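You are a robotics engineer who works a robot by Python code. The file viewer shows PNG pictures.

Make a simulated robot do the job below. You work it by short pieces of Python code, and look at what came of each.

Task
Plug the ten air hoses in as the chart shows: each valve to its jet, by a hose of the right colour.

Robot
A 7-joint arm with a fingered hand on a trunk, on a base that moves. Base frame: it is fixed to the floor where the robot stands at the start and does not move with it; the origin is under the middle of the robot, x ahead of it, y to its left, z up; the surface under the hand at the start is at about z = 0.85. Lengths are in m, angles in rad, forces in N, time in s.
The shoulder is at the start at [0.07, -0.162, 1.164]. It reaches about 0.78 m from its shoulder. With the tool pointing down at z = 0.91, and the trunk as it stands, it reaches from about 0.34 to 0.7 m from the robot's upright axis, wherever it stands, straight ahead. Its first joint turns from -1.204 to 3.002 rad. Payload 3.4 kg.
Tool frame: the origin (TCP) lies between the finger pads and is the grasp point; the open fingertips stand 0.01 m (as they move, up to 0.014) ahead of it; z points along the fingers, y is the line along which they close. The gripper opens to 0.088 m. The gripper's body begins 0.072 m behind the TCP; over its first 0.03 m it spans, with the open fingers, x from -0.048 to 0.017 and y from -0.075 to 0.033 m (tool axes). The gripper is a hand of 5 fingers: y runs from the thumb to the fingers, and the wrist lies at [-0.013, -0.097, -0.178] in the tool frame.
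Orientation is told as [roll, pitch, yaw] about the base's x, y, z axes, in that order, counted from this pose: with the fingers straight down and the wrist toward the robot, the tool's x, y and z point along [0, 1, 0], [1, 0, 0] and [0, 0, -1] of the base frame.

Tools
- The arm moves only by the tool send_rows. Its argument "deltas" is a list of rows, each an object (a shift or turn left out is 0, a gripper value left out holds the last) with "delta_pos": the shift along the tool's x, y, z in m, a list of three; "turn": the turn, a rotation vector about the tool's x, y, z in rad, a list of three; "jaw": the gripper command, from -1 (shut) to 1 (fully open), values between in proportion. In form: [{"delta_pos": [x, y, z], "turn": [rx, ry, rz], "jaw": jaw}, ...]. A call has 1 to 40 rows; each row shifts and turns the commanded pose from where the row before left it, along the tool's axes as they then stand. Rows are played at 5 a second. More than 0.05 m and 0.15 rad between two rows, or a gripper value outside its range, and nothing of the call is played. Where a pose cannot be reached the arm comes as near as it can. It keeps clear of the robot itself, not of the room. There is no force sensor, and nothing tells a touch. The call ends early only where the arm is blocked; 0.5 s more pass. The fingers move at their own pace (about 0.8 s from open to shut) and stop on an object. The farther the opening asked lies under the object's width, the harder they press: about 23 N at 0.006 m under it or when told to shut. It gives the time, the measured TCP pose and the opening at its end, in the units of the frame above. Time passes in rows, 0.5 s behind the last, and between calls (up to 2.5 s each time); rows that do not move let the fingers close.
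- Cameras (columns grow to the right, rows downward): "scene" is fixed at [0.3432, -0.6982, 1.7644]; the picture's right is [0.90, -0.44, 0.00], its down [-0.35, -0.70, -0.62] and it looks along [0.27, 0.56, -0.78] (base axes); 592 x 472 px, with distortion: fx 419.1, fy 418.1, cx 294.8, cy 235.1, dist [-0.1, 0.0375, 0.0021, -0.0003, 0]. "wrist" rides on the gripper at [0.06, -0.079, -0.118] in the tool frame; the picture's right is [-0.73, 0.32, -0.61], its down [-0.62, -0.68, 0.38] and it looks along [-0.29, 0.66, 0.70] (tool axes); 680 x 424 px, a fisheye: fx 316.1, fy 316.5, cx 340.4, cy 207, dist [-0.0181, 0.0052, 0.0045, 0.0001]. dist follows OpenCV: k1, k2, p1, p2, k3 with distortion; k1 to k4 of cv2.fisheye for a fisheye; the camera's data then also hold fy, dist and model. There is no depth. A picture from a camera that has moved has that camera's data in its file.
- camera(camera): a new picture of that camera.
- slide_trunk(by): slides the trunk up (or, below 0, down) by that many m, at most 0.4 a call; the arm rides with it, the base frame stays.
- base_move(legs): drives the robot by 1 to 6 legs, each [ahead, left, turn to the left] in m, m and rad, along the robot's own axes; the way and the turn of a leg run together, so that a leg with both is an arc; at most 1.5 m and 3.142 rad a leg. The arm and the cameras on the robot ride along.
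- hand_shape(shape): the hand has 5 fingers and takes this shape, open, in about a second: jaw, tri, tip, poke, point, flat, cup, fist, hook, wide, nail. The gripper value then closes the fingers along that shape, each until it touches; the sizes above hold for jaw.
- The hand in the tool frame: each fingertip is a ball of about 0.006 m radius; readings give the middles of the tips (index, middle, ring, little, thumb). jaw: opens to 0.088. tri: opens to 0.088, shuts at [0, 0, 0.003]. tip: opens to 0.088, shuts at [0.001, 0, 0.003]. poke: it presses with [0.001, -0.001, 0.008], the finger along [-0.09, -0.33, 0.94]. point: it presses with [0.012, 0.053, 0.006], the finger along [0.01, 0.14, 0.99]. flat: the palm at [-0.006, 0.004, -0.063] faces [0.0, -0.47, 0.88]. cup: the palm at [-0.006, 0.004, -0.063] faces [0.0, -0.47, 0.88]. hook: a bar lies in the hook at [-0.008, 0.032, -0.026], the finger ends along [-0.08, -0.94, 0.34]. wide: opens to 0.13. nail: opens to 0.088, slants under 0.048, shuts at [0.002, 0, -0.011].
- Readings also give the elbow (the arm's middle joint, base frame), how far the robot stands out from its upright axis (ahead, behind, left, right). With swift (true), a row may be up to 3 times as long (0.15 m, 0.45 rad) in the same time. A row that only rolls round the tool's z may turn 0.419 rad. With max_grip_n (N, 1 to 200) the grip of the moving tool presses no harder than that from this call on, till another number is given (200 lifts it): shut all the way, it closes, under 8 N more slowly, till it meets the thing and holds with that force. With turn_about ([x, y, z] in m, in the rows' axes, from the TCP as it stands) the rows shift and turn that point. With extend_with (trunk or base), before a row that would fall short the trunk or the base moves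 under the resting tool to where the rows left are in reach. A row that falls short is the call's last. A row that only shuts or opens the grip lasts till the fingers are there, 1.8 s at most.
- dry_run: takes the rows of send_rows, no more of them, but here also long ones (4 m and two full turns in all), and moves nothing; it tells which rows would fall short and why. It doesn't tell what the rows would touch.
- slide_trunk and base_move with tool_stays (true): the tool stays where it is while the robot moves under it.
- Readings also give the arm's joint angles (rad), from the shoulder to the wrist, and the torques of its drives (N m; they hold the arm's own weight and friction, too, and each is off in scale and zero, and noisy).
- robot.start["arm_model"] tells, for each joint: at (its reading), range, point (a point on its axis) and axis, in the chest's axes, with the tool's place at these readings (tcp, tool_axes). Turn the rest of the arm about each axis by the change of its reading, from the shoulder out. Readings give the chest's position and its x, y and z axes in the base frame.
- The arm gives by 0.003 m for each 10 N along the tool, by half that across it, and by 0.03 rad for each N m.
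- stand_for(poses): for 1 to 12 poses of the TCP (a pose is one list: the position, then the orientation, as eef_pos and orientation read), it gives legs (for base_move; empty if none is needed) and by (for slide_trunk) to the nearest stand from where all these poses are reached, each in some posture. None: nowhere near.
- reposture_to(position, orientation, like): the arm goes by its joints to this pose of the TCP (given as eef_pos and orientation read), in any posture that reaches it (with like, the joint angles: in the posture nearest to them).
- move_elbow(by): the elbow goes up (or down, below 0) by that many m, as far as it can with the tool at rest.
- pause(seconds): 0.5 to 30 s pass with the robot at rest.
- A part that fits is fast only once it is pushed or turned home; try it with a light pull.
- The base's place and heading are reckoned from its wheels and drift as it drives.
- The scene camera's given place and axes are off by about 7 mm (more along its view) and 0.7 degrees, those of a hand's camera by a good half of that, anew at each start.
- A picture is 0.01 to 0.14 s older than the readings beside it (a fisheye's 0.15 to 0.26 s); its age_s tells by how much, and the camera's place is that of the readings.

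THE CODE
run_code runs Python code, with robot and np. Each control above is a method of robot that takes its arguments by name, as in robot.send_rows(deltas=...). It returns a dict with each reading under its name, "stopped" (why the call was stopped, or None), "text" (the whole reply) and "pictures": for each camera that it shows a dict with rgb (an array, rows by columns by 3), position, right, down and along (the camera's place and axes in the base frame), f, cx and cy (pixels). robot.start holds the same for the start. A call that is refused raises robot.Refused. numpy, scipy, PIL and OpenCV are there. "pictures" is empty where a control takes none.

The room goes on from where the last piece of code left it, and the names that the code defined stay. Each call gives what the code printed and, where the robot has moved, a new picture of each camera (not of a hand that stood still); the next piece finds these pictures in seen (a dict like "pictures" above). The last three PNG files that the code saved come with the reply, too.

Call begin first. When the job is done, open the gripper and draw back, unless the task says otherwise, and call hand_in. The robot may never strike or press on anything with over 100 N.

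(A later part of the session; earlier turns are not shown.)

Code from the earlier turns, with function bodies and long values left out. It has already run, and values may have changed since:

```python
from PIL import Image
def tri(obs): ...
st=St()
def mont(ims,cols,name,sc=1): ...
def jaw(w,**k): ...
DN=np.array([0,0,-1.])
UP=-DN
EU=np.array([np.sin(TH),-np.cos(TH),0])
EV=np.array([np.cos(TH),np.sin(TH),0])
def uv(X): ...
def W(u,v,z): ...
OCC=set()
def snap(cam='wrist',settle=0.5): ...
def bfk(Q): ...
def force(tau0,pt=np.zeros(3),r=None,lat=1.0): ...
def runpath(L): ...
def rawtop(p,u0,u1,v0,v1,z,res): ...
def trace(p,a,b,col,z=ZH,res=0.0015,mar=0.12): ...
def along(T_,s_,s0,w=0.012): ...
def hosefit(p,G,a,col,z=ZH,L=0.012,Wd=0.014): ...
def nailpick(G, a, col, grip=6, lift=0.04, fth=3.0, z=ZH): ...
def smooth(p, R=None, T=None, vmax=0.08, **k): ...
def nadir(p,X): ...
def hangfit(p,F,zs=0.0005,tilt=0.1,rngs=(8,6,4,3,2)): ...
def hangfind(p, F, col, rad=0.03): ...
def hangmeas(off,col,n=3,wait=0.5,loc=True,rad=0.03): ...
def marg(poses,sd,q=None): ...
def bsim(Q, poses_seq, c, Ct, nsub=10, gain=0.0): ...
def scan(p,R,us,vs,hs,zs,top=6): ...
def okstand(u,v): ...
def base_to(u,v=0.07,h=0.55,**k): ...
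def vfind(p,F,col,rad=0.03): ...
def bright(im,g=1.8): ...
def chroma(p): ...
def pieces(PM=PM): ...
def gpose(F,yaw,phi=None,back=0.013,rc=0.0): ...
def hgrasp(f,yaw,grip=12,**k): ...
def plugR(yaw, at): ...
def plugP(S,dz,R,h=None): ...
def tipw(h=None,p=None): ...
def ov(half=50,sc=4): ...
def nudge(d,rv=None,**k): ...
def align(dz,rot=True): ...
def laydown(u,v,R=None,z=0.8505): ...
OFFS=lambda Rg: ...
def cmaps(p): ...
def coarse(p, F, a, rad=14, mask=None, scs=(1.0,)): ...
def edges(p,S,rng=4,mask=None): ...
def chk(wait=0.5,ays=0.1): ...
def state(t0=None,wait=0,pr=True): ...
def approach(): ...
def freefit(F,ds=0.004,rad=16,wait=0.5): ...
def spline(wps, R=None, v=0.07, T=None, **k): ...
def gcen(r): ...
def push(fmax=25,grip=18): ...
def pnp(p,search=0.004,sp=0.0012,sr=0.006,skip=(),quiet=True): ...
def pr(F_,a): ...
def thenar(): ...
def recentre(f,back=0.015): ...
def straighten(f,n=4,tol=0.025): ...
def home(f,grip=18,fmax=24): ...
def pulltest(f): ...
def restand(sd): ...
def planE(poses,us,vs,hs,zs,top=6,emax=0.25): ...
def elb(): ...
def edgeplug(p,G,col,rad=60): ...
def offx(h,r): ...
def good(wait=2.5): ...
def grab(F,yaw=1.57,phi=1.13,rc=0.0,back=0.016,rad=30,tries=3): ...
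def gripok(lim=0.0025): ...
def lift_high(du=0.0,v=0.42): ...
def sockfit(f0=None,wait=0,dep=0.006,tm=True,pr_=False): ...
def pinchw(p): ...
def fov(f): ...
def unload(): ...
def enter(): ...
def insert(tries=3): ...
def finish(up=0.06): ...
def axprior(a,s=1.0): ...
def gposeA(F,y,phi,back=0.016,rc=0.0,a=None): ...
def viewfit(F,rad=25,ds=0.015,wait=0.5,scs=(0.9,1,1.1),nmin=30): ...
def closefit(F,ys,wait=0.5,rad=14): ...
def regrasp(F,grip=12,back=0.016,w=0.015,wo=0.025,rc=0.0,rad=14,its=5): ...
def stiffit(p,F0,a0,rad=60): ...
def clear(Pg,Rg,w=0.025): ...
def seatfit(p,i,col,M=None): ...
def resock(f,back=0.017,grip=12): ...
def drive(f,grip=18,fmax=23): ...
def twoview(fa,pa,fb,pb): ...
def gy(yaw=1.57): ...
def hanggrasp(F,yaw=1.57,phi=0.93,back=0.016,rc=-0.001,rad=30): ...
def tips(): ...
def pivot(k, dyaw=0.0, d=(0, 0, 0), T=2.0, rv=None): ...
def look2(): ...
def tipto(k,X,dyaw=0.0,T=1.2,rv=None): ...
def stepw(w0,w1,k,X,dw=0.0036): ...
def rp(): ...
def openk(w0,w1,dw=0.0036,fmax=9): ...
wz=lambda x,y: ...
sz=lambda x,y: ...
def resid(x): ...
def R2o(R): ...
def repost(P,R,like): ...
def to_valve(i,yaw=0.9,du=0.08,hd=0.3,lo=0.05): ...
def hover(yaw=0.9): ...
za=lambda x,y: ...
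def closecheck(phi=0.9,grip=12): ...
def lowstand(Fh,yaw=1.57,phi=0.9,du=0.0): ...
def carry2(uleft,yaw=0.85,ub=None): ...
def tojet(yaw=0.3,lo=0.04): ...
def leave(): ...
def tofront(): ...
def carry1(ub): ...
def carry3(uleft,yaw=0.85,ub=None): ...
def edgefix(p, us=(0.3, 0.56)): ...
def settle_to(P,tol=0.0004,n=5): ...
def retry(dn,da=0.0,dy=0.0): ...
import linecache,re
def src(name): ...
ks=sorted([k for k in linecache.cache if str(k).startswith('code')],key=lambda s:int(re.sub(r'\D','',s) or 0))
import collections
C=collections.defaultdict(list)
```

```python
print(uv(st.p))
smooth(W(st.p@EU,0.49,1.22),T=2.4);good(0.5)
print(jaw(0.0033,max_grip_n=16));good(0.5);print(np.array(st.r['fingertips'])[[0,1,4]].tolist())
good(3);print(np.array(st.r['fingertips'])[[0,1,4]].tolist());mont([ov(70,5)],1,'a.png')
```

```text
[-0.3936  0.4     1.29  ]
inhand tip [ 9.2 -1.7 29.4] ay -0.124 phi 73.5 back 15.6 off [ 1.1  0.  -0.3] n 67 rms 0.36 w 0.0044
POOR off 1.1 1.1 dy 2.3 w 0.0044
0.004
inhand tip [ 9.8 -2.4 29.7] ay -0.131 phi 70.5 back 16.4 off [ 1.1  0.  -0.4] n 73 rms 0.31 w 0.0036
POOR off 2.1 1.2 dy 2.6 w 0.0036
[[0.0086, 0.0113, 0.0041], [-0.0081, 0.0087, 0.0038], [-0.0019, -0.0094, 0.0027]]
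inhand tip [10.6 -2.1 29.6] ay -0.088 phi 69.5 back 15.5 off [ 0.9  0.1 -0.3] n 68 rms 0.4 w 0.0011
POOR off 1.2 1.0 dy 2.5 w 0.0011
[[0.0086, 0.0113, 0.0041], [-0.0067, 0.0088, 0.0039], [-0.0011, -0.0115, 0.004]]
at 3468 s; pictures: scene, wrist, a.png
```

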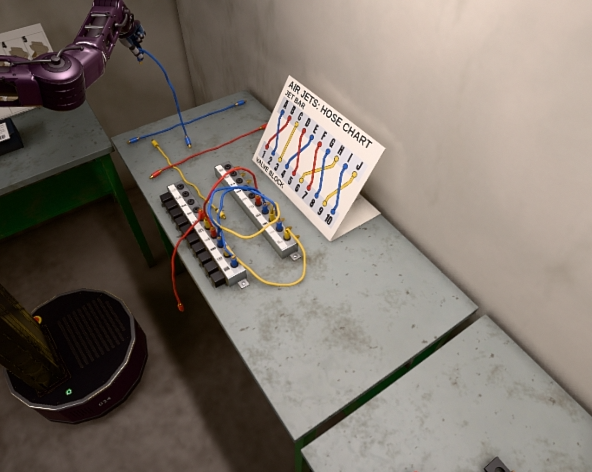

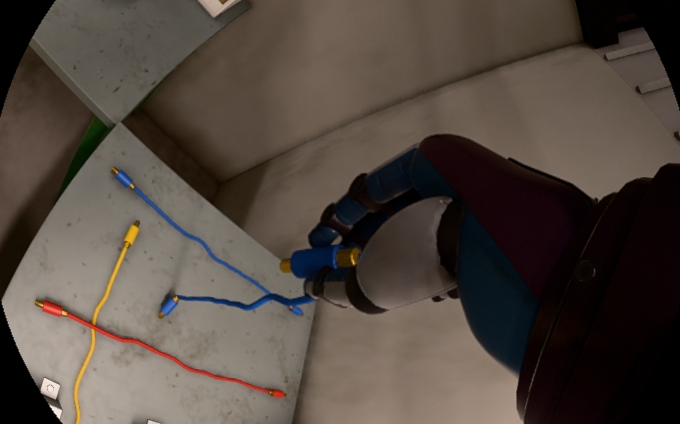

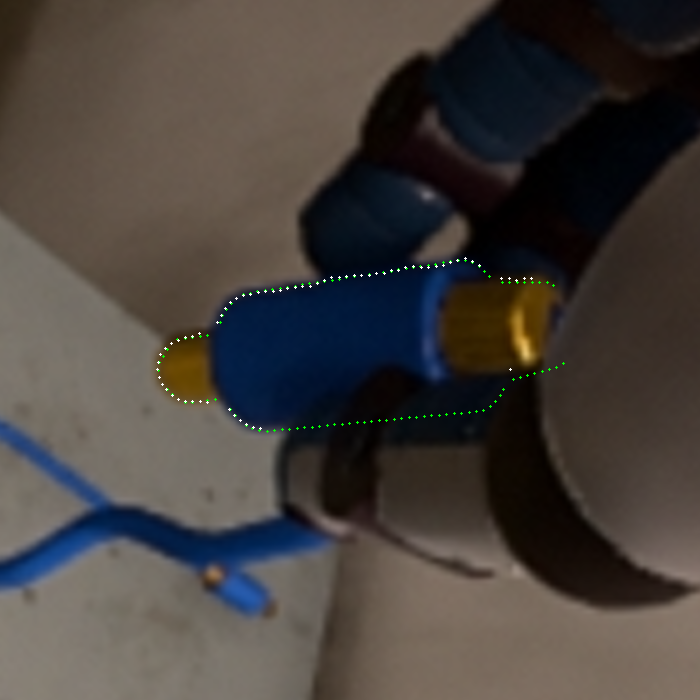

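```python
st.r=robot.send_rows(deltas=[{}],max_grip_n=11);print(st.r['grip_width'],np.array(st.r['fingertips'])[[0,1,4]].tolist())
for k in range(3):
    good(1.5);print(np.array(st.r['fingertips'])[[0,1,4]].tolist())
mont([ov(70,5)],1,'a.png')
```

```text
0.0011 [[0.0086, 0.0113, 0.0041], [-0.0067, 0.0088, 0.0039], [-0.0011, -0.0115, 0.004]]
inhand tip [10.6 -2.1 29.5] ay -0.089 phi 69.5 back 15.4 off [ 1.   0.1 -0.4] n 69 rms 0.32 w 0.0011
POOR off 1.0 1.0 dy 2.5 w 0.0011
[[0.0086, 0.0113, 0.0041], [-0.0067, 0.0088, 0.0039], [-0.0011, -0.0115, 0.004]]
inhand tip [10.7 -2.1 29.5] ay -0.089 phi 69.3 back 15.5 off [ 0.9  0.1 -0.4] n 69 rms 0.34 w 0.0011
POOR off 1.0 1.0 dy 2.5 w 0.0011
[[0.0086, 0.0113, 0.0041], [-0.0067, 0.0088, 0.0039], [-0.0011, -0.0115, 0.004]]
inhand tip [10.6 -2.1 29.5] ay -0.09 phi 69.4 back 15.5 off [ 1.   0.1 -0.4] n 69 rms 0.31 w 0.0011
POOR off 1.0 1.0 dy 2.5 w 0.0011
[[0.0086, 0.0113, 0.0041], [-0.0067, 0.0088, 0.0039], [-0.0011, -0.0115, 0.004]]
at 3473 s; pictures: scene, wrist, a.png
```

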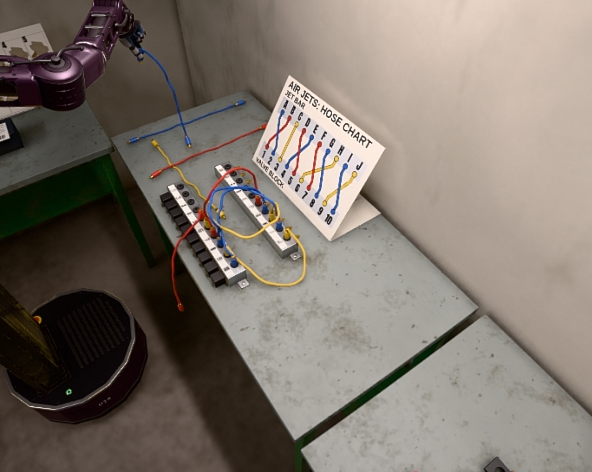

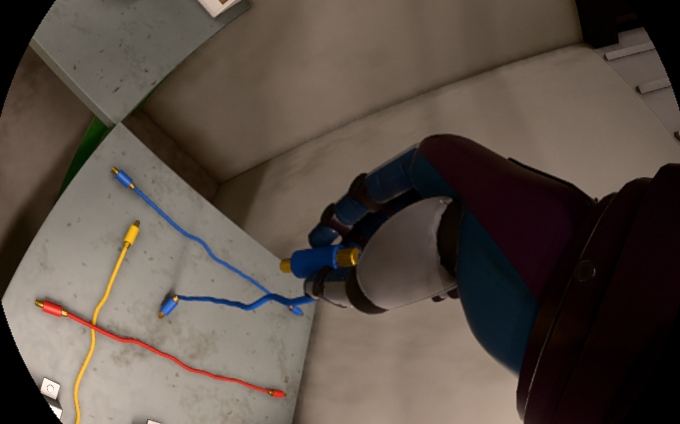

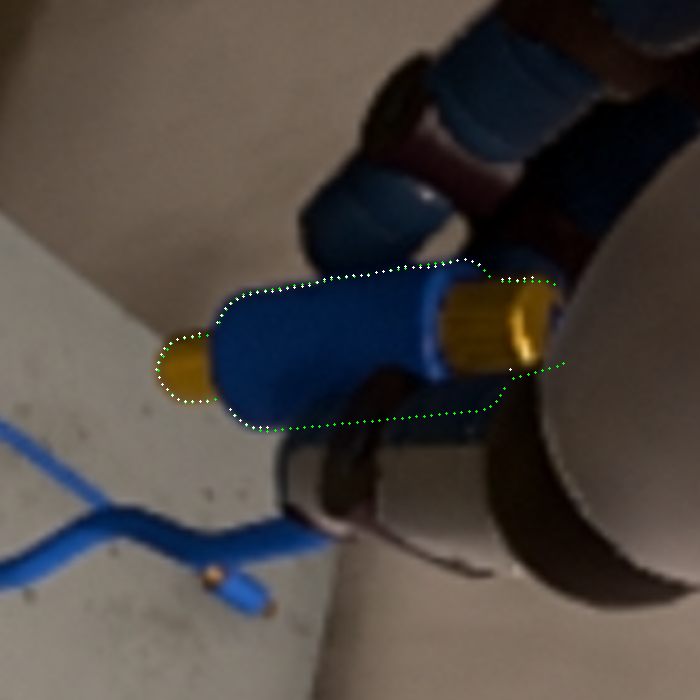

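```python
for n in ['smooth','nudge','spline','go','gcen','tipw','align']: src(n)
smooth(W(st.p@EU,0.40,1.29),T=2.4);good(6);print(np.array(st.r['fingertips'])[[0,1,4]].tolist())
```

```text
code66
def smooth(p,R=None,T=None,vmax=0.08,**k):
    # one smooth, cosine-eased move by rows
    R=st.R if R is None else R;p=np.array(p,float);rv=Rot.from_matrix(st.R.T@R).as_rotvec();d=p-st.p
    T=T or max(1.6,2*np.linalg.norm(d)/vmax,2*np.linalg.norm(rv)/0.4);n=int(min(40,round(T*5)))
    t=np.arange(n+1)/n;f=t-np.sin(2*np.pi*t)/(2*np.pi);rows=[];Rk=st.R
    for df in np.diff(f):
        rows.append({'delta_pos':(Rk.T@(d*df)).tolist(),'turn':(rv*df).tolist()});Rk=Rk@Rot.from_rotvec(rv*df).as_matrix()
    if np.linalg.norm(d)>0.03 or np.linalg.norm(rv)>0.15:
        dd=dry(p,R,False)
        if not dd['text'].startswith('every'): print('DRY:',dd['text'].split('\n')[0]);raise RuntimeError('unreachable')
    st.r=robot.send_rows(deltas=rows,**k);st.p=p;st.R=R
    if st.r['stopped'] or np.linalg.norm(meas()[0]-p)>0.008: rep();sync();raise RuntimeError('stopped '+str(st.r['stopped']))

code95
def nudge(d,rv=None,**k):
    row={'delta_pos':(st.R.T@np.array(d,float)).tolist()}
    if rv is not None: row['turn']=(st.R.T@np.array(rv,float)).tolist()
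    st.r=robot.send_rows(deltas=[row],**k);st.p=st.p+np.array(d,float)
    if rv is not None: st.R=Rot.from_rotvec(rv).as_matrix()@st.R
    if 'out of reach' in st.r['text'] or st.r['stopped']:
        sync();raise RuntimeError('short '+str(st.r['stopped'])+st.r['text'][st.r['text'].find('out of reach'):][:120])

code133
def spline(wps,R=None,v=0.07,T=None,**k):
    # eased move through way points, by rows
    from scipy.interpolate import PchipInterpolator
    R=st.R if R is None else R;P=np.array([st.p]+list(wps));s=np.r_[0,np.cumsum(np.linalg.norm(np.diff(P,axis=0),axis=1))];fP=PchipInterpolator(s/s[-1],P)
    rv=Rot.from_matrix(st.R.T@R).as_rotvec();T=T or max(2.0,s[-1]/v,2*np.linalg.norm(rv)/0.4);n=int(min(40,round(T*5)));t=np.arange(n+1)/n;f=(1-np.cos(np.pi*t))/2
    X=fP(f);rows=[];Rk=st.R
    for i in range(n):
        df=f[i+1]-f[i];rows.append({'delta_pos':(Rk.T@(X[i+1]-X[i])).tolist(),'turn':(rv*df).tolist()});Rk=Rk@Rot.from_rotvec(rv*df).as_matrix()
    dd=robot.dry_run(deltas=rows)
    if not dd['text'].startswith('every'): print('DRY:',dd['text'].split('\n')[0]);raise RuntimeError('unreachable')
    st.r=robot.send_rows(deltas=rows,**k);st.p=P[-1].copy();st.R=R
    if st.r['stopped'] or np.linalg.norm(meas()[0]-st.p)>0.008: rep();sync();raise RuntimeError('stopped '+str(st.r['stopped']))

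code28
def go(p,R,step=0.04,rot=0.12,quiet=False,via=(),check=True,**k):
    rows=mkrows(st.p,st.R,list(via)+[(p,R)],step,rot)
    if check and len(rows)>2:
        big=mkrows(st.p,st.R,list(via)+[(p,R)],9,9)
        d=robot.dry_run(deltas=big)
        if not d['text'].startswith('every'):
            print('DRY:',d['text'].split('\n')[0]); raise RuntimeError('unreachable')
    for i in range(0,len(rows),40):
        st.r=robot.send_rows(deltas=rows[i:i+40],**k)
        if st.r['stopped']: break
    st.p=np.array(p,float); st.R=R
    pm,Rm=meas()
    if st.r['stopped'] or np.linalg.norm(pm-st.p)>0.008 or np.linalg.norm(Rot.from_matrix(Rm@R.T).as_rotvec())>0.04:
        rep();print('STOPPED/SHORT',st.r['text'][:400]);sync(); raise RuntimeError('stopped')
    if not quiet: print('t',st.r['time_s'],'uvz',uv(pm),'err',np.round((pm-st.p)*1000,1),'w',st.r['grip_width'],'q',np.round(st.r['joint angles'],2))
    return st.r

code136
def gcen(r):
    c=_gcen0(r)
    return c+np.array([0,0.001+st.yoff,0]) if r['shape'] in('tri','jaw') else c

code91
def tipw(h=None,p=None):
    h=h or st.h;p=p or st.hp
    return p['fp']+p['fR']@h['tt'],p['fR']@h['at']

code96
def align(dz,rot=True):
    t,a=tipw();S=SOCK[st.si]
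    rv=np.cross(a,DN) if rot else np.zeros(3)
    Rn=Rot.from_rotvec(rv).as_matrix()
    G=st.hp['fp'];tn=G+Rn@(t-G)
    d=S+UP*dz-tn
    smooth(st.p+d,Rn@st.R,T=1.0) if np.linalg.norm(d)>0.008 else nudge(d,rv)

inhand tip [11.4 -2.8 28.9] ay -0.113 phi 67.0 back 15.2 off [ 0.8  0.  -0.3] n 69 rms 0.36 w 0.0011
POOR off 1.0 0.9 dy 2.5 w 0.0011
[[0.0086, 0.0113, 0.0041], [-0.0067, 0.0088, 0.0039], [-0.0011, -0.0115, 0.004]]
at 3482 s; pictures: scene, wrist
```

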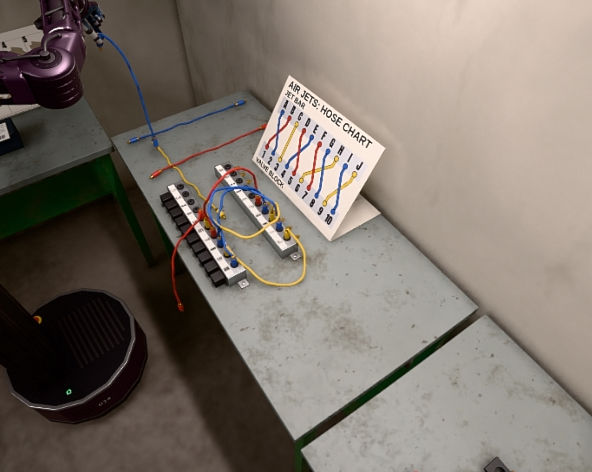

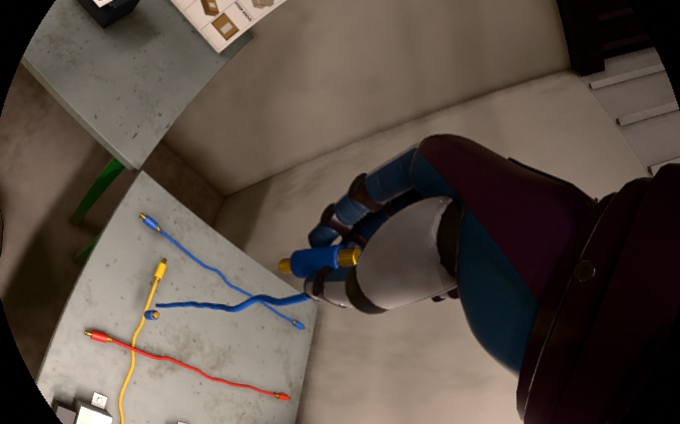

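```python
to_valve(3,yaw=0.8,lo=0.05);print(np.array(st.r['fingertips'])[[0,1,4]].tolist(),offx(st.h,st.r));mont([ov(70,5)],1,'a.png')
```

```text
base u,v,h [-0.322 -0.215  0.246] stop None
inhand tip [11.7 -2.9 28.8] ay -0.117 phi 66.5 back 15.3 off [ 0.9  0.  -0.4] n 70 rms 0.37 w 0.0011
inhand tip [11.9 -3.1 28.5] ay -0.125 phi 65.7 back 15.2 off [ 0.8  0.  -0.4] n 69 rms 0.42 w 0.0011
base u,v,h [-0.053 -0.224  0.31 ] stop None
inhand tip [11.7 -2.9 28.7] ay -0.116 phi 66.7 back 15.3 off [ 1.   0.  -0.4] n 71 rms 0.39 w 0.0011
inhand tip [11.9 -2.6 29.1] ay -0.102 phi 66.7 back 15.6 off [ 1.  -0.  -0.4] n 70 rms 0.25 w 0.001
base u,v,h [-0.026 -0.144  0.304] stop None
inhand tip [11.9 -3.1 28.1] ay -0.126 phi 65.5 back 14.8 off [ 0.8  0.  -0.4] n 62 rms 0.46 w 0.001
inhand tip [14.2 -2.8 28.2] ay -0.116 phi 60.5 back 15.8 off [-0.3  0.   0.2] n 69 rms 0.33 w 0.0005
localize n 3 shift mm [-3.2894 -0.1779] rot 0.0005 rms mm 0.05
tip [-27.   -6.5  49.9] a [-0.07 -0.06] tt [14.2 -2.8 28.2] phi 60 F [0. 0. 0.] z 81.6 w 0.0005 n 69 0.45
[[0.0086, 0.0113, 0.0041], [-0.0067, 0.0088, 0.0039], [0.0006, -0.0111, 0.0036]] -0.00033583040703655725
at 3512 s; pictures: scene, wrist, a.png
```

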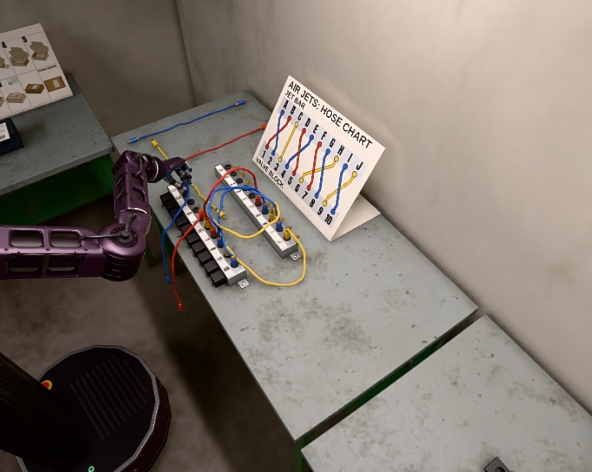

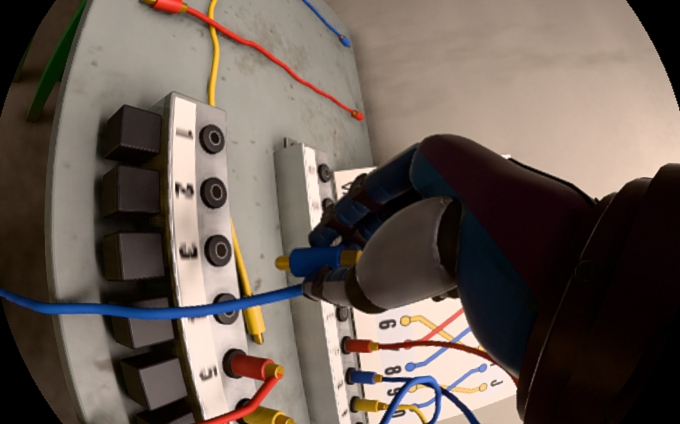

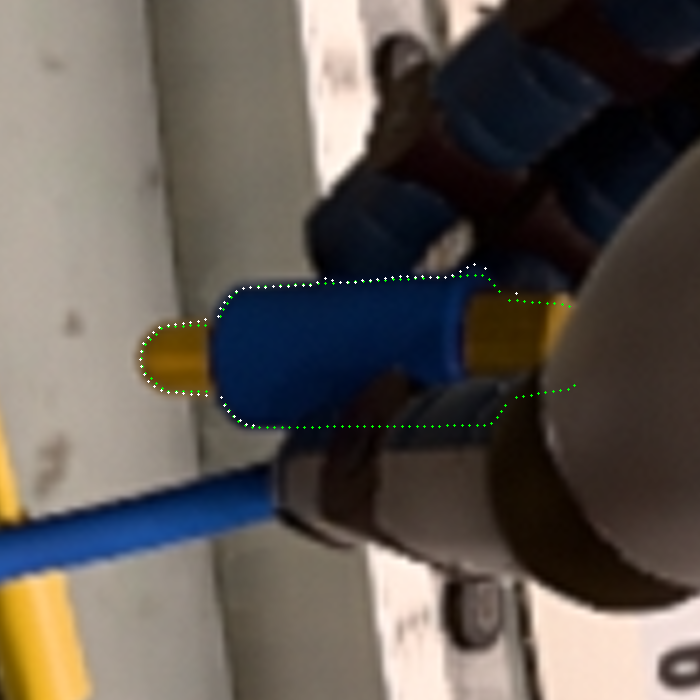

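```python
hover(0.8)
```

```text
tip [ 0.2 -2.7 18.7] a [-0.01 -0.03] tt [14.7 -3.1 27.7] phi 59 F [0. 0. 0.] z 50.2 w 0.0005 n 70 0.39
[0.946, 0.428, -1.368, 1.541, 0.166, -1.052, 0.572] -0.4 [[0.0086, 0.0113, 0.0041], [-0.0067, 0.0088, 0.0039], [0.0006, -0.0111, 0.0036]]
at 3519 s; pictures: scene, wrist, a.png
```

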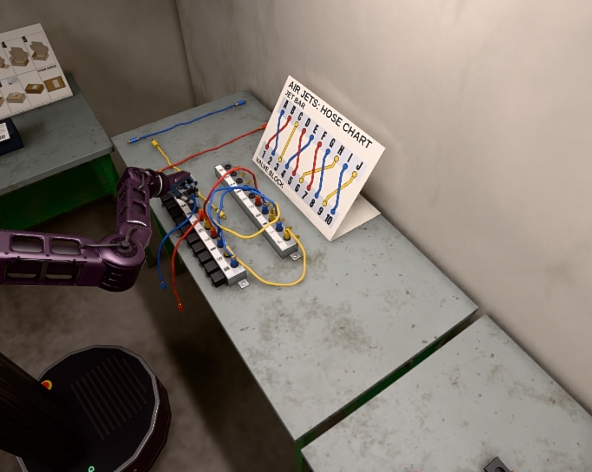

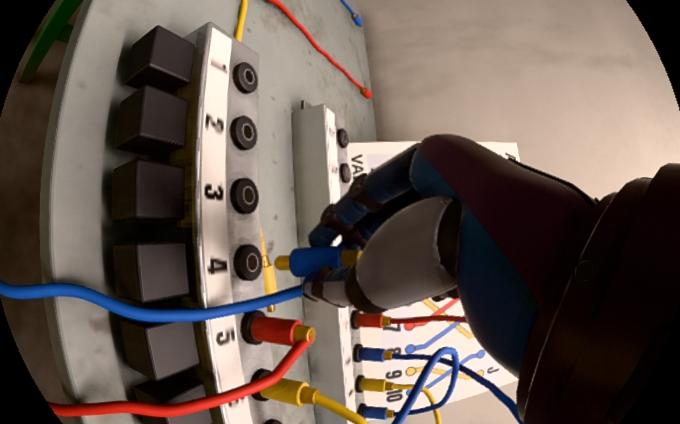

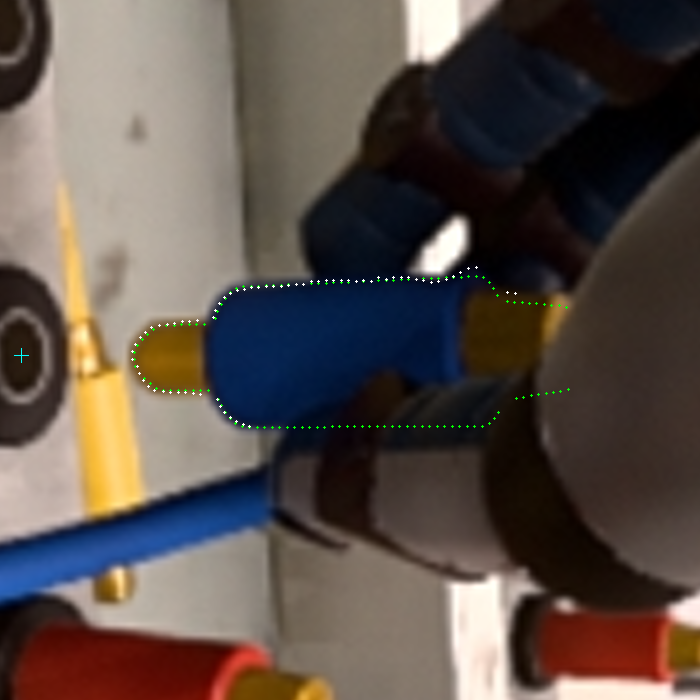

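```python
print(jaw(0.0,max_grip_n=12));good(0.5);good(1.5);print(np.array(st.r['fingertips'])[[0,1,4]].tolist());state();mont([ov(70,5)],1,'a.png')
```

```text
0.0013
inhand tip [13.5 -3.9 27. ] ay -0.16 phi 62.6 back 14.9 off [ 0.7 -0.  -0.4] n 71 rms 0.34 w 0.0013
POOR off -0.3 0.8 dy 1.3 w 0.0013
inhand tip [13.5 -4.  27. ] ay -0.163 phi 62.8 back 14.9 off [ 0.7 -0.  -0.4] n 71 rms 0.34 w 0.0013
POOR off 0.8 0.8 dy 1.3 w 0.0013
[[0.0083, 0.0095, 0.0045], [-0.0072, 0.0082, 0.0037], [0.0004, -0.01, 0.0029]]
tip [ 1.4 -3.1 19.9] a [ 0.06 -0.01] tt [13.5 -4.  27. ] phi 63 F [0. 0. 0.] z 50.3 w 0.0013 n 71 0.33
at 3523 s; pictures: scene, wrist, a.png
```

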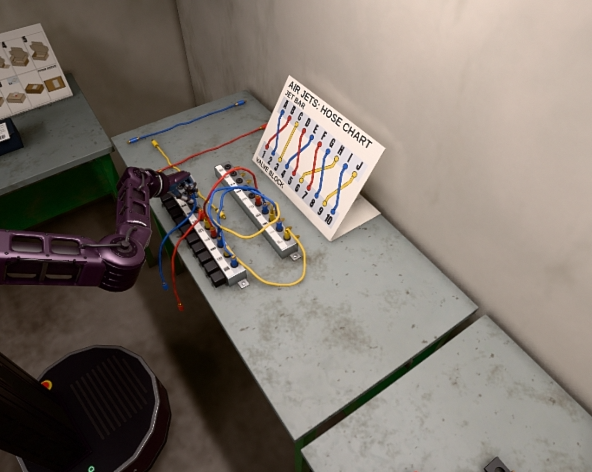

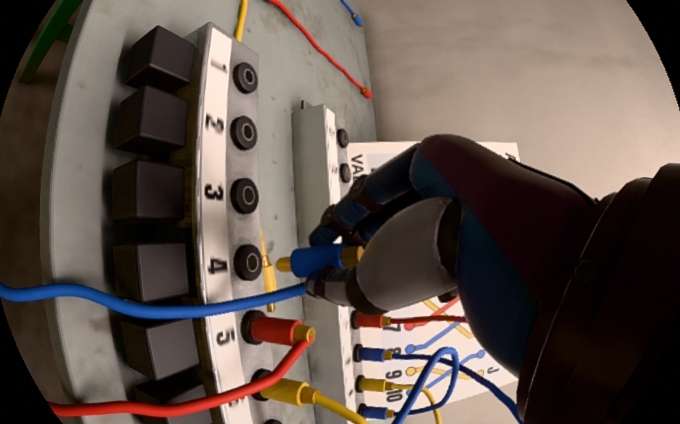

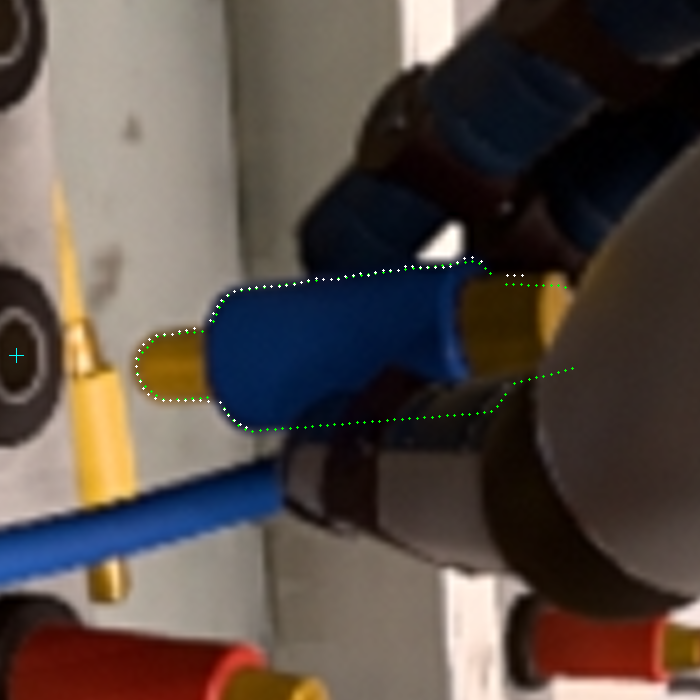

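```python
ok=insert();print(ok,st.r['grip_width'],np.array(st.r['fingertips'])[[0,1,4]].tolist())
```

```text
tip [ 0.3 -0.7  7.6] a [ 0.04 -0.01] tt [13.3 -4.7 27.1] phi 64 F [0. 0. 0.] z 38.1 w 0.0014 n 68 0.43
tip [ 1.  -0.6  3.1] a [ 0.01 -0.01] tt [13.3 -5.  26.7] phi 64 F [0. 0. 0.] z 33.3 w 0.0014 n 67 0.45
tip [-0.9  0.2  3.1] a [0.01 0.  ] tt [13.2 -4.8 27. ] phi 64 F [0. 0. 0.] z 33.5 w 0.0014 n 67 0.42
tip [ 0.5 -0.4  2.6] a [ 0.01 -0.  ] tt [13.2 -4.9 26.9] phi 64 F [0. 0. 0.] z 32.9 w 0.0014 n 66 0.37
in dep/dz/F 0.4/0.3/0.5 1.2/1.4/0.4 1.6/2.0/1.2 3.0/3.5/3.4 3.4/4.0/5.4 tip [ 0.5  3.2 -3.4]
home dep/F/zp/tilt/e 6.6/3/21.3/0.05/1.4 6.7/7/21.3/0.05/0.6 7.4/9/20.4/0.05/0.5 8.4/11/19.4/0.07/0.9 8.6/14/19.0/0.08/0.2 12.8/11/15.0/0.06/0.2 12.9/14/14.7/0.06/0.3 12.8/16/14.5/0.06/0.3
True 0.0004 [[0.0091, 0.0091, 0.0041], [-0.0069, 0.0072, 0.003], [-0.003, -0.0074, 0.0027]]
at 3545 s; pictures: scene, wrist, a.png
```

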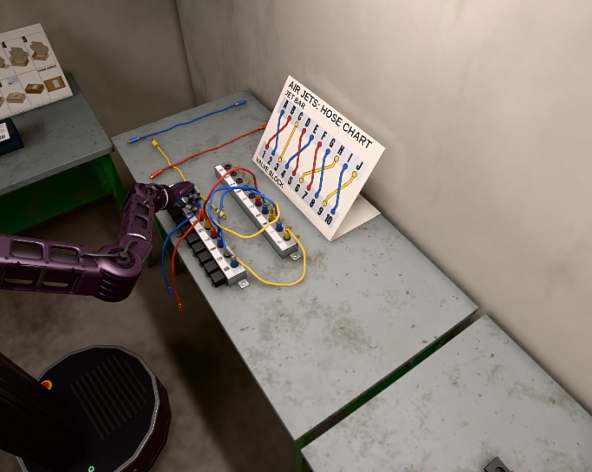

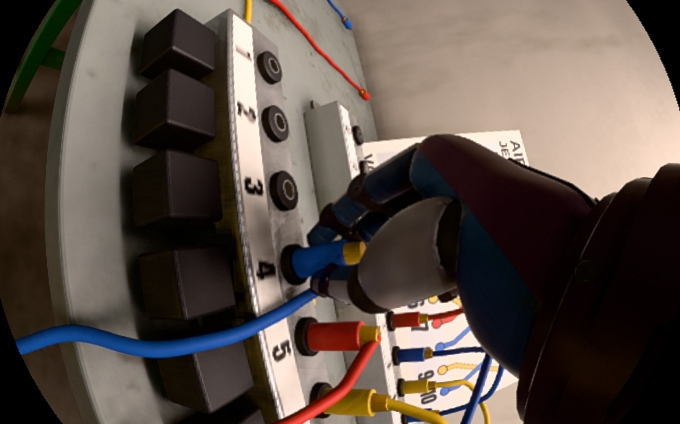

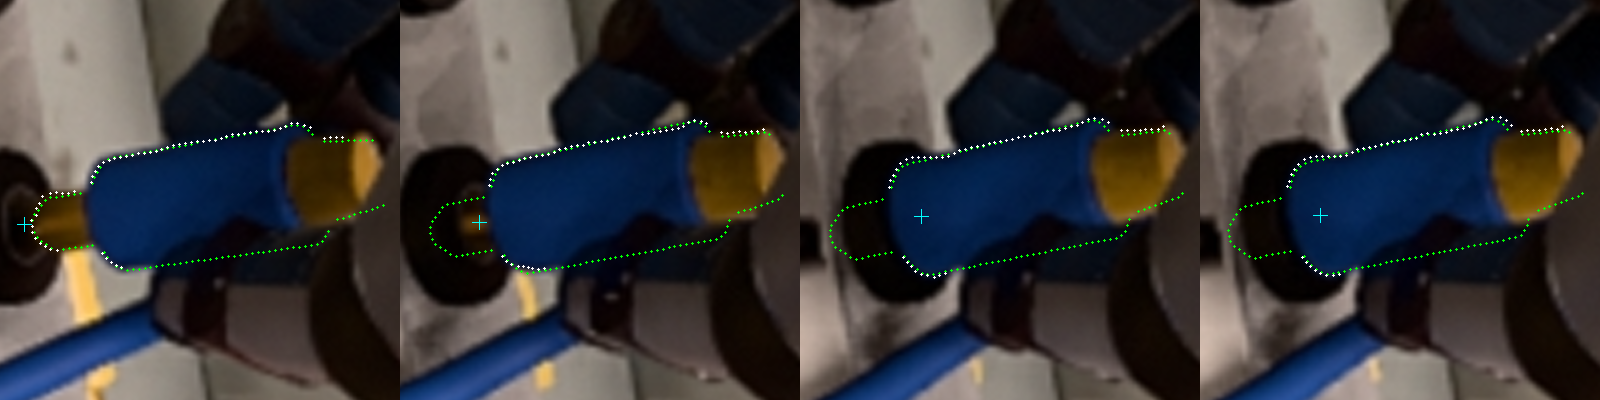

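```python
finish(0.04)
for n in ['tofront','lowstand','carry1','carry3','tojet','leave']: src(n)
```

```text
pnp: none
pull -9.1 N, depth 12.9 -> 10.4
Traceback (most recent call last):
  File "code355", line 1, in <module>
    finish(0.04)
    ~~~~~~^^^^^^
  File "code181", line 68, in finish
    if f['dep']<0.0105: mont([fov(f)],1,'b.png');raise RuntimeError('plug came out')
                                                 ^^^^^^^^^^^^^^^^^^^^^^^^^^^^^^^^^^^
RuntimeError: plug came out
at 3547 s; pictures: scene, wrist, b.png
```

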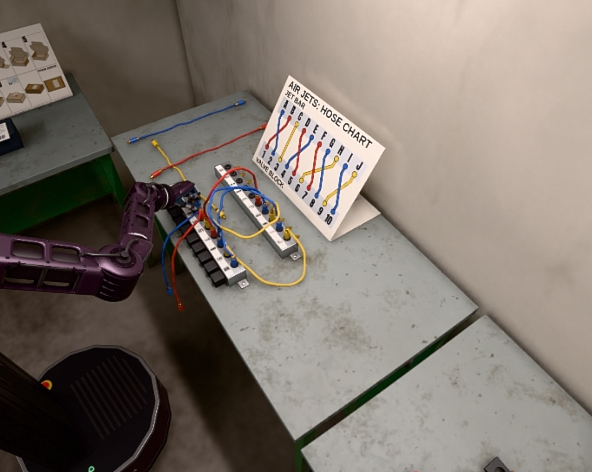

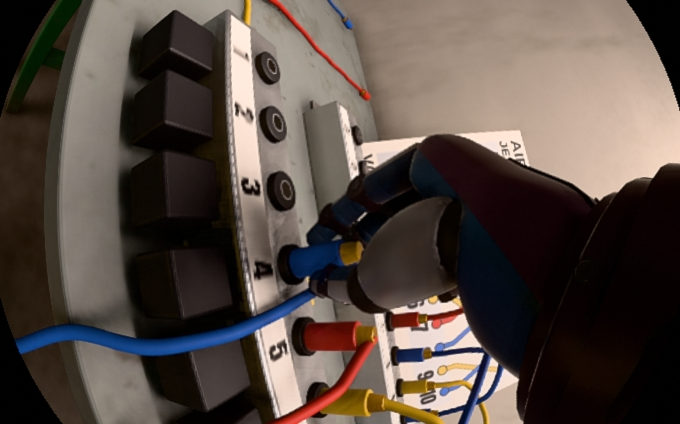

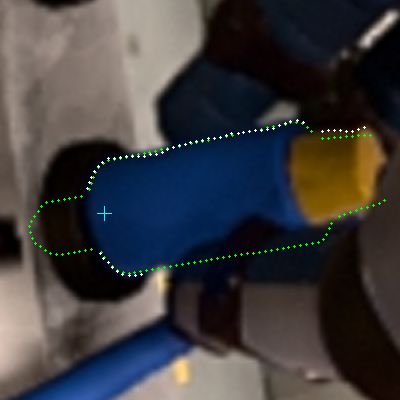

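```python
for n in ['sockfit','pnp']: src(n)
nudge(DN*0.002);print(force(st.t0));f=sockfit(st.f,wait=0.5,pr_=True);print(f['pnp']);mont([fov(f)],1,'b.png')
```

```text
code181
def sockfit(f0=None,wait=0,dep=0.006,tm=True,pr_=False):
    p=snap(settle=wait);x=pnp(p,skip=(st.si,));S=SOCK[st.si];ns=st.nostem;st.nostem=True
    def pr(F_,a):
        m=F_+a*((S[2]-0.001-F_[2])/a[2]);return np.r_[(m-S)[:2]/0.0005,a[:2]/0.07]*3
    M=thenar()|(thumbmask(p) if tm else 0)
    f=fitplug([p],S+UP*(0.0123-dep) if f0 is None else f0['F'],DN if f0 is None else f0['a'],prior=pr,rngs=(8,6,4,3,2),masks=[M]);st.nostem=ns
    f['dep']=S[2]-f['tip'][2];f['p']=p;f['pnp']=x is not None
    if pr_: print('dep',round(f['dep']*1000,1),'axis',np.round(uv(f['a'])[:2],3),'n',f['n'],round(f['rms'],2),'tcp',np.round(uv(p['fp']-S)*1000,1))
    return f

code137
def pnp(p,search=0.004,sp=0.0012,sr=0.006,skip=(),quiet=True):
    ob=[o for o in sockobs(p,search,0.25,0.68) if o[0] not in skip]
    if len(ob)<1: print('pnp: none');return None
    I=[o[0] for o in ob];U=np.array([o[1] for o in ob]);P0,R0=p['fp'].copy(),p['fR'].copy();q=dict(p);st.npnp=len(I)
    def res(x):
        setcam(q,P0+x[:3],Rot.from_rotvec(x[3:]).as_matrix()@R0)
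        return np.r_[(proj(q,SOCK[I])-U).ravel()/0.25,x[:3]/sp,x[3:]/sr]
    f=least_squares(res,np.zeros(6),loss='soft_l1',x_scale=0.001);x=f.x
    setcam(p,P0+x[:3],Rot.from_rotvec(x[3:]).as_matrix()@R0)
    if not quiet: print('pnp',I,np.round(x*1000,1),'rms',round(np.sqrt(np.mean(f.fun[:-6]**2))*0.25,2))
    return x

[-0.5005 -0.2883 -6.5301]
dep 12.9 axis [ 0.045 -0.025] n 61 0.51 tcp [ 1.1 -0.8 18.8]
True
at 3548 s; pictures: scene, wrist, b.png
```

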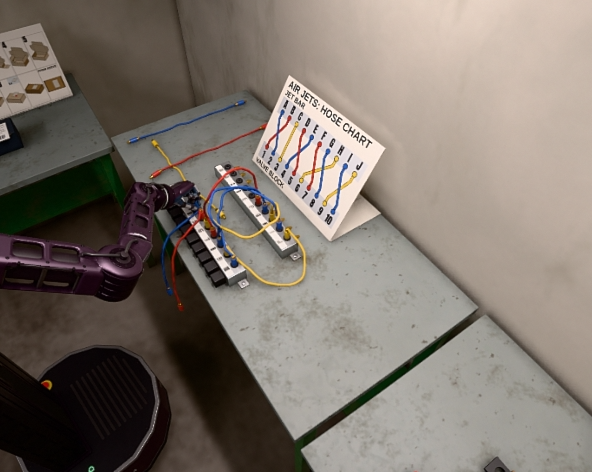

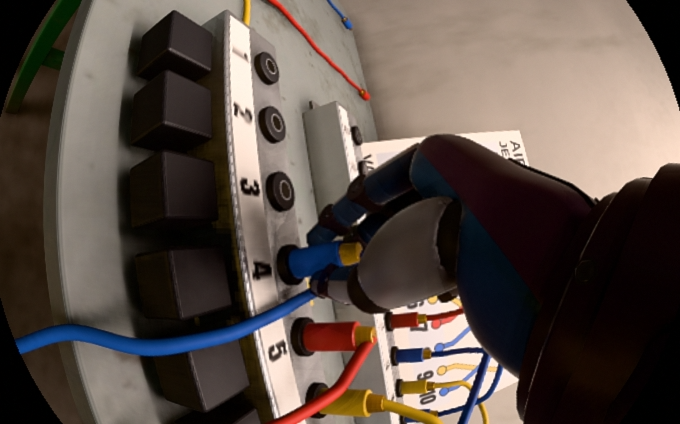

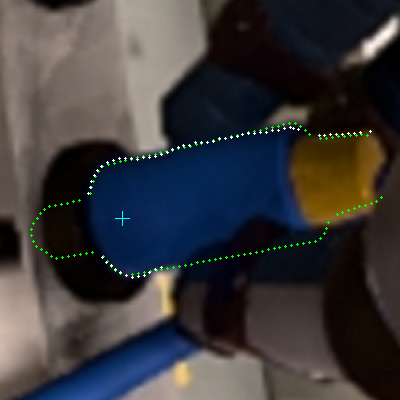

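```python
nudge(DN*0.002);jaw(0.022);smooth(st.p+UP*0.018,T=1.2);f=sockfit(f,wait=0.5,pr_=True);mont([fov(f)],1,'b.png')
assert f['dep']>0.0112
OCC.add(st.si);st.nostem=False;smooth(st.p+UP*0.022,T=1.6)
for n in ['tofront','lowstand','carry1','carry3','tojet','leave']: src(n)
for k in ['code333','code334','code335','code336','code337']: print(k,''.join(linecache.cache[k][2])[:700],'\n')
```

```text
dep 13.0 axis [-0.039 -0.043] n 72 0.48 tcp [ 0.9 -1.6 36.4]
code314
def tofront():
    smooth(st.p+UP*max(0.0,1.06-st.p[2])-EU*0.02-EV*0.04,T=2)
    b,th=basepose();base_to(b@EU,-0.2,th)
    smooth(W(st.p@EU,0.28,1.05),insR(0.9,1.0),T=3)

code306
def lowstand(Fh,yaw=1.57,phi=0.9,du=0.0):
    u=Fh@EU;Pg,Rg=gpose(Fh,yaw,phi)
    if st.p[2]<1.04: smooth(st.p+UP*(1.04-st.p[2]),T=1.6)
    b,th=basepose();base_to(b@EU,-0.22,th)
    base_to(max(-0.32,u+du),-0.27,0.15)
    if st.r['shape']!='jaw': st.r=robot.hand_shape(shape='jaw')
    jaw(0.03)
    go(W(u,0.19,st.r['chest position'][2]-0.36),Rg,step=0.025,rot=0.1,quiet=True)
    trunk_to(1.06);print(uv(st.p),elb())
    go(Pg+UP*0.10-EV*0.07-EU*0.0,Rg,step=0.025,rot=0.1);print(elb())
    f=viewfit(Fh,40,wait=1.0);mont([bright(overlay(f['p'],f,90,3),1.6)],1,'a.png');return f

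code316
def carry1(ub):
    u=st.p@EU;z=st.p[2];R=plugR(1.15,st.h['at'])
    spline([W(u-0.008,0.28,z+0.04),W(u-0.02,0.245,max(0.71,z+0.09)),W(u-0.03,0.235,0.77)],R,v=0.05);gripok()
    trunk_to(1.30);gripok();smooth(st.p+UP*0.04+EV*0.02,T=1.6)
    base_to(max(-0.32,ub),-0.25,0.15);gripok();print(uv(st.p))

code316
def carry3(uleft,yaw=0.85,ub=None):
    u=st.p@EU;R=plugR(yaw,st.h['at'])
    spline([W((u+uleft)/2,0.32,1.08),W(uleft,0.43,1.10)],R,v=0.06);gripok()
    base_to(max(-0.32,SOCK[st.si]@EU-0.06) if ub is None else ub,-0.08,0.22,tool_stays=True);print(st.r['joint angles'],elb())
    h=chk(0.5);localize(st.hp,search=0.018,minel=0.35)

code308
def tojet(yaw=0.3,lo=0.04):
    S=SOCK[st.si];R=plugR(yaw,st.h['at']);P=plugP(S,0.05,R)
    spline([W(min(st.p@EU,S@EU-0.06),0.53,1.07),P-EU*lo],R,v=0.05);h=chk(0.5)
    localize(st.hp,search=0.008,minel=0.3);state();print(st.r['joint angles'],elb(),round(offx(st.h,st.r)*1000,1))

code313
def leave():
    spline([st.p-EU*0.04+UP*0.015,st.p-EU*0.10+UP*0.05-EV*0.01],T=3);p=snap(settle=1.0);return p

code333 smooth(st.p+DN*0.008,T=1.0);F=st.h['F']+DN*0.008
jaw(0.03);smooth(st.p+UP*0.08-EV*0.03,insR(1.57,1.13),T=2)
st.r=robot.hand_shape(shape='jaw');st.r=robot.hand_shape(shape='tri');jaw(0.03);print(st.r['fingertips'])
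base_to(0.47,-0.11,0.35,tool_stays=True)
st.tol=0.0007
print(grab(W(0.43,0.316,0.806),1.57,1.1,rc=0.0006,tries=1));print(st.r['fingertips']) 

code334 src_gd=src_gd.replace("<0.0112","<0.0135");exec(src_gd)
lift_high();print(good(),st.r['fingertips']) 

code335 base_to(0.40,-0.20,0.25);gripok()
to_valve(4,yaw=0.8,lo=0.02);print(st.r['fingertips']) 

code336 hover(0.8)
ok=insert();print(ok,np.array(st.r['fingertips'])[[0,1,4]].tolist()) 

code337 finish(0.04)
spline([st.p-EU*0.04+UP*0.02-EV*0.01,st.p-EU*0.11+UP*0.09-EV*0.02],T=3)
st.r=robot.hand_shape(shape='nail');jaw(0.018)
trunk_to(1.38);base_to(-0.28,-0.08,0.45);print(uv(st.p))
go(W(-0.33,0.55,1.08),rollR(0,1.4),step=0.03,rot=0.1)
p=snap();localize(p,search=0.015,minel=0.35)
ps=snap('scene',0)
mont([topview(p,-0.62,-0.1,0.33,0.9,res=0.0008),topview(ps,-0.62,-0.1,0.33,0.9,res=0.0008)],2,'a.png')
at 3556 s; pictures: scene, wrist, b.png
```

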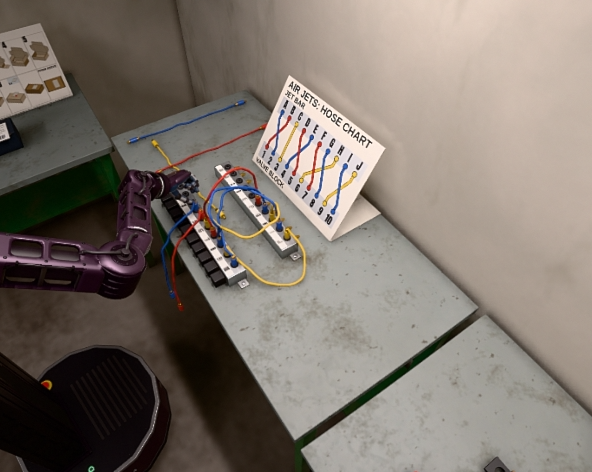

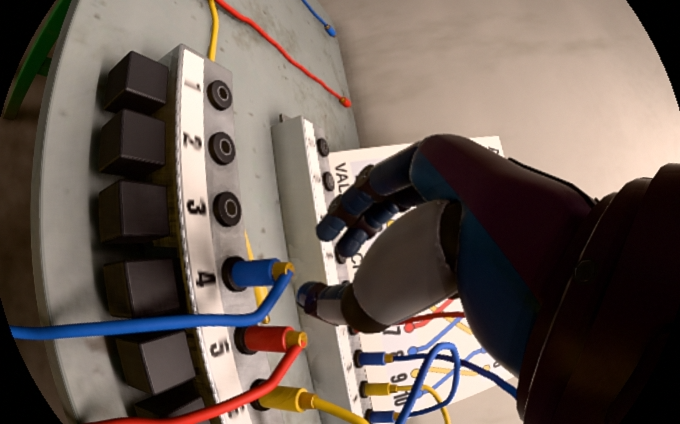

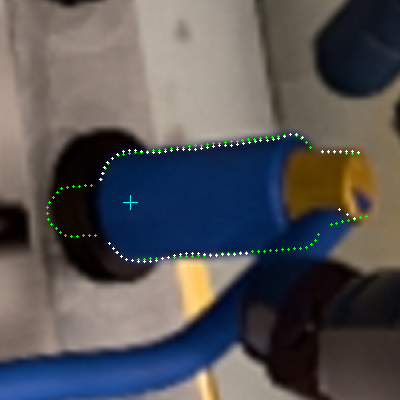

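```python
spline([st.p-EU*0.03+UP*0.025-EV*0.005,st.p-EU*0.05+UP*0.09-EV*0.02],T=2.4)
tofront()
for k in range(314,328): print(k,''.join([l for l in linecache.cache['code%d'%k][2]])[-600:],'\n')
```

```text
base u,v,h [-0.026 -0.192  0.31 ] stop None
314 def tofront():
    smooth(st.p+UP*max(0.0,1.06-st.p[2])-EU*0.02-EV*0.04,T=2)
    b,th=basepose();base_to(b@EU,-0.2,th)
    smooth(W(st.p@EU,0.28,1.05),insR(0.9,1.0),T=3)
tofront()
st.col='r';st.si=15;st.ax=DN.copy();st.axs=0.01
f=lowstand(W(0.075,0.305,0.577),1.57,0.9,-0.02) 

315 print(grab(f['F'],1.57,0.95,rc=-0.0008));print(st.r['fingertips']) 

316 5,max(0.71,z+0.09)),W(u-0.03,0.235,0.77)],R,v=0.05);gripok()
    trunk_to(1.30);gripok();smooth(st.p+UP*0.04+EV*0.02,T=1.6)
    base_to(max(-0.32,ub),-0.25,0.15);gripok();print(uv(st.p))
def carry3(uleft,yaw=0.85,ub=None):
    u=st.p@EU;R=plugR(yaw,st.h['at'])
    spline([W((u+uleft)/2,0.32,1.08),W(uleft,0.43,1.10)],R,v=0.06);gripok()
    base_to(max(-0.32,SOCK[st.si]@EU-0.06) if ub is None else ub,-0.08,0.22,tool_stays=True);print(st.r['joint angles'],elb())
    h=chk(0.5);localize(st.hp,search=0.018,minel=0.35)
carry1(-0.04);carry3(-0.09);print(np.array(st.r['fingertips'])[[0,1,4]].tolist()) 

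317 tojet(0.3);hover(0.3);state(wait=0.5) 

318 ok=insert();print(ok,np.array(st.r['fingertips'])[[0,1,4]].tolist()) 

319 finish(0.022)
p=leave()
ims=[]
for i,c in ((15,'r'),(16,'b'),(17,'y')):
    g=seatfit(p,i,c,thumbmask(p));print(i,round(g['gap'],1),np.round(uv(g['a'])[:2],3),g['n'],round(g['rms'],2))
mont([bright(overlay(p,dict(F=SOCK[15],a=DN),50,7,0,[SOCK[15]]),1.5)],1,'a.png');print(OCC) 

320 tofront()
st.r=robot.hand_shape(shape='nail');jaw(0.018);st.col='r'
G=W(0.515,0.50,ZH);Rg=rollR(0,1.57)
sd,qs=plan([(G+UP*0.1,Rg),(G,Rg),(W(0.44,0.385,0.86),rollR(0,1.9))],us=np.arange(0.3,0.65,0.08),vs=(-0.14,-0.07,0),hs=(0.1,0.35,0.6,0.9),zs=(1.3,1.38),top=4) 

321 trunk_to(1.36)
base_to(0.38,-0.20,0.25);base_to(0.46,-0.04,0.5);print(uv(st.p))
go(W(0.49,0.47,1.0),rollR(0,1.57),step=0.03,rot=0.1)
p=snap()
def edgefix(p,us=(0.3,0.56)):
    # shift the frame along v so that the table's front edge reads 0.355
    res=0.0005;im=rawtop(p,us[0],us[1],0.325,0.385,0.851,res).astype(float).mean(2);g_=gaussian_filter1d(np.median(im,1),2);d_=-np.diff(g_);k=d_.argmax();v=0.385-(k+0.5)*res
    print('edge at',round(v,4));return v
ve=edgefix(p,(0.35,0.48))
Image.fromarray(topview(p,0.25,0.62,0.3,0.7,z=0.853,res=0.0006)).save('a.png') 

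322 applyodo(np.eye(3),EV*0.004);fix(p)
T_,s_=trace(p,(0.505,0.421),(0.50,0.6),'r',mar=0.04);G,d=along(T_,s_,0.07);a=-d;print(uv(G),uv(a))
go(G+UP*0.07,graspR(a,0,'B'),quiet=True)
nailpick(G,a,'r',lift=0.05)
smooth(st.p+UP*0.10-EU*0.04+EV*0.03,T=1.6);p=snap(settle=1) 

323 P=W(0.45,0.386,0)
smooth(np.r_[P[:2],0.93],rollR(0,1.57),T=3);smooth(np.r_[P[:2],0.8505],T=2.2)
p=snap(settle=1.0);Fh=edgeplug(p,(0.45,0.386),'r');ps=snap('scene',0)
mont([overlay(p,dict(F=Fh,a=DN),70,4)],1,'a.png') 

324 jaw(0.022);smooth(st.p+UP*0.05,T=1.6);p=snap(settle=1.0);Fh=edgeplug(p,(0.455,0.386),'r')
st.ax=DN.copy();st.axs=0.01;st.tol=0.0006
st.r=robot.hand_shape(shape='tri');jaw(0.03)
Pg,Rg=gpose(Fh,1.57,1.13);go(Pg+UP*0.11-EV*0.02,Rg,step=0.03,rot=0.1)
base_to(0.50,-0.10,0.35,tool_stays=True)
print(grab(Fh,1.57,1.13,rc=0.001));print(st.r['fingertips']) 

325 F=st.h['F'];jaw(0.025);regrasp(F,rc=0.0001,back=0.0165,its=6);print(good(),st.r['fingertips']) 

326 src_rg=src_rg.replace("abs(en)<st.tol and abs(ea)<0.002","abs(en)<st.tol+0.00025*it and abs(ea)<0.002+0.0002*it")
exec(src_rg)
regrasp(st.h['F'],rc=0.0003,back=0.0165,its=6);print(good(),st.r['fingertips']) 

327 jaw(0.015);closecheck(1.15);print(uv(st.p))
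at 3566 s; pictures: scene, wrist
```

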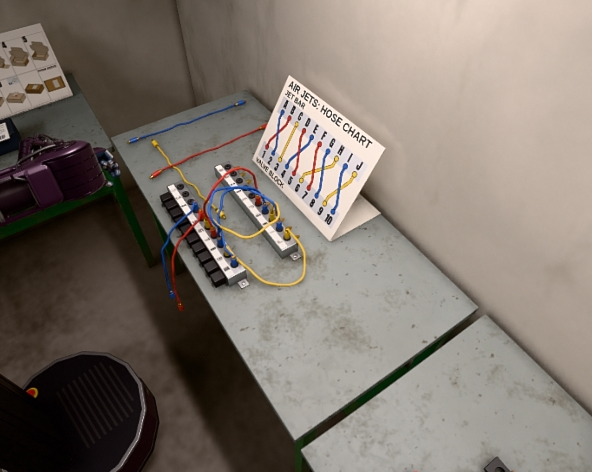

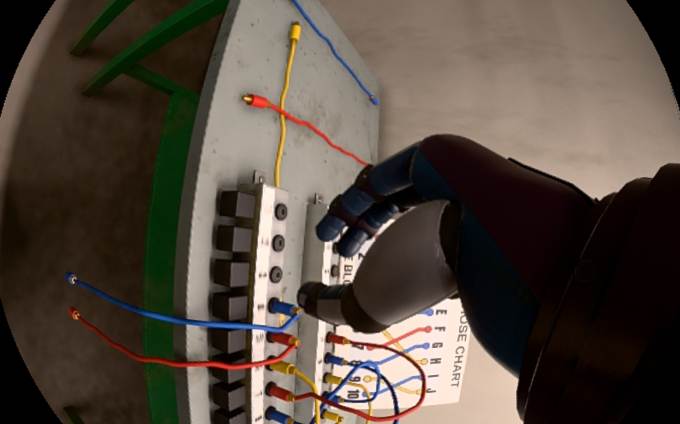

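```python
p=snap(settle=1.0);ps=snap('scene',0)
def cr(p,x,y,r=30,s=7):
    return np.array(Image.fromarray(p['rgb'][y-r:y+r,x-r:x+r]).resize((2*r*s,2*r*s),Image.BICUBIC))
mont([bright(cr(p,72,296,35,7),1.6),bright(cr(ps,176,300,35,7),1.6)],2,'a.png')
for a,b in (((70,277),(171,296)),((74,313),(180,307))):
    X,e=tri([(p,np.array(a,float)),(ps,np.array(b,float))]);print(uv(X),e)
```

```text
[-0.0651  0.2948  0.5877] [2.50993501864707, 1.407076286650297]
[-0.0078  0.3016  0.5918] [1.762376704126479, 1.026920198000385]
at 3567 s; pictures: scene, wrist, a.png
```

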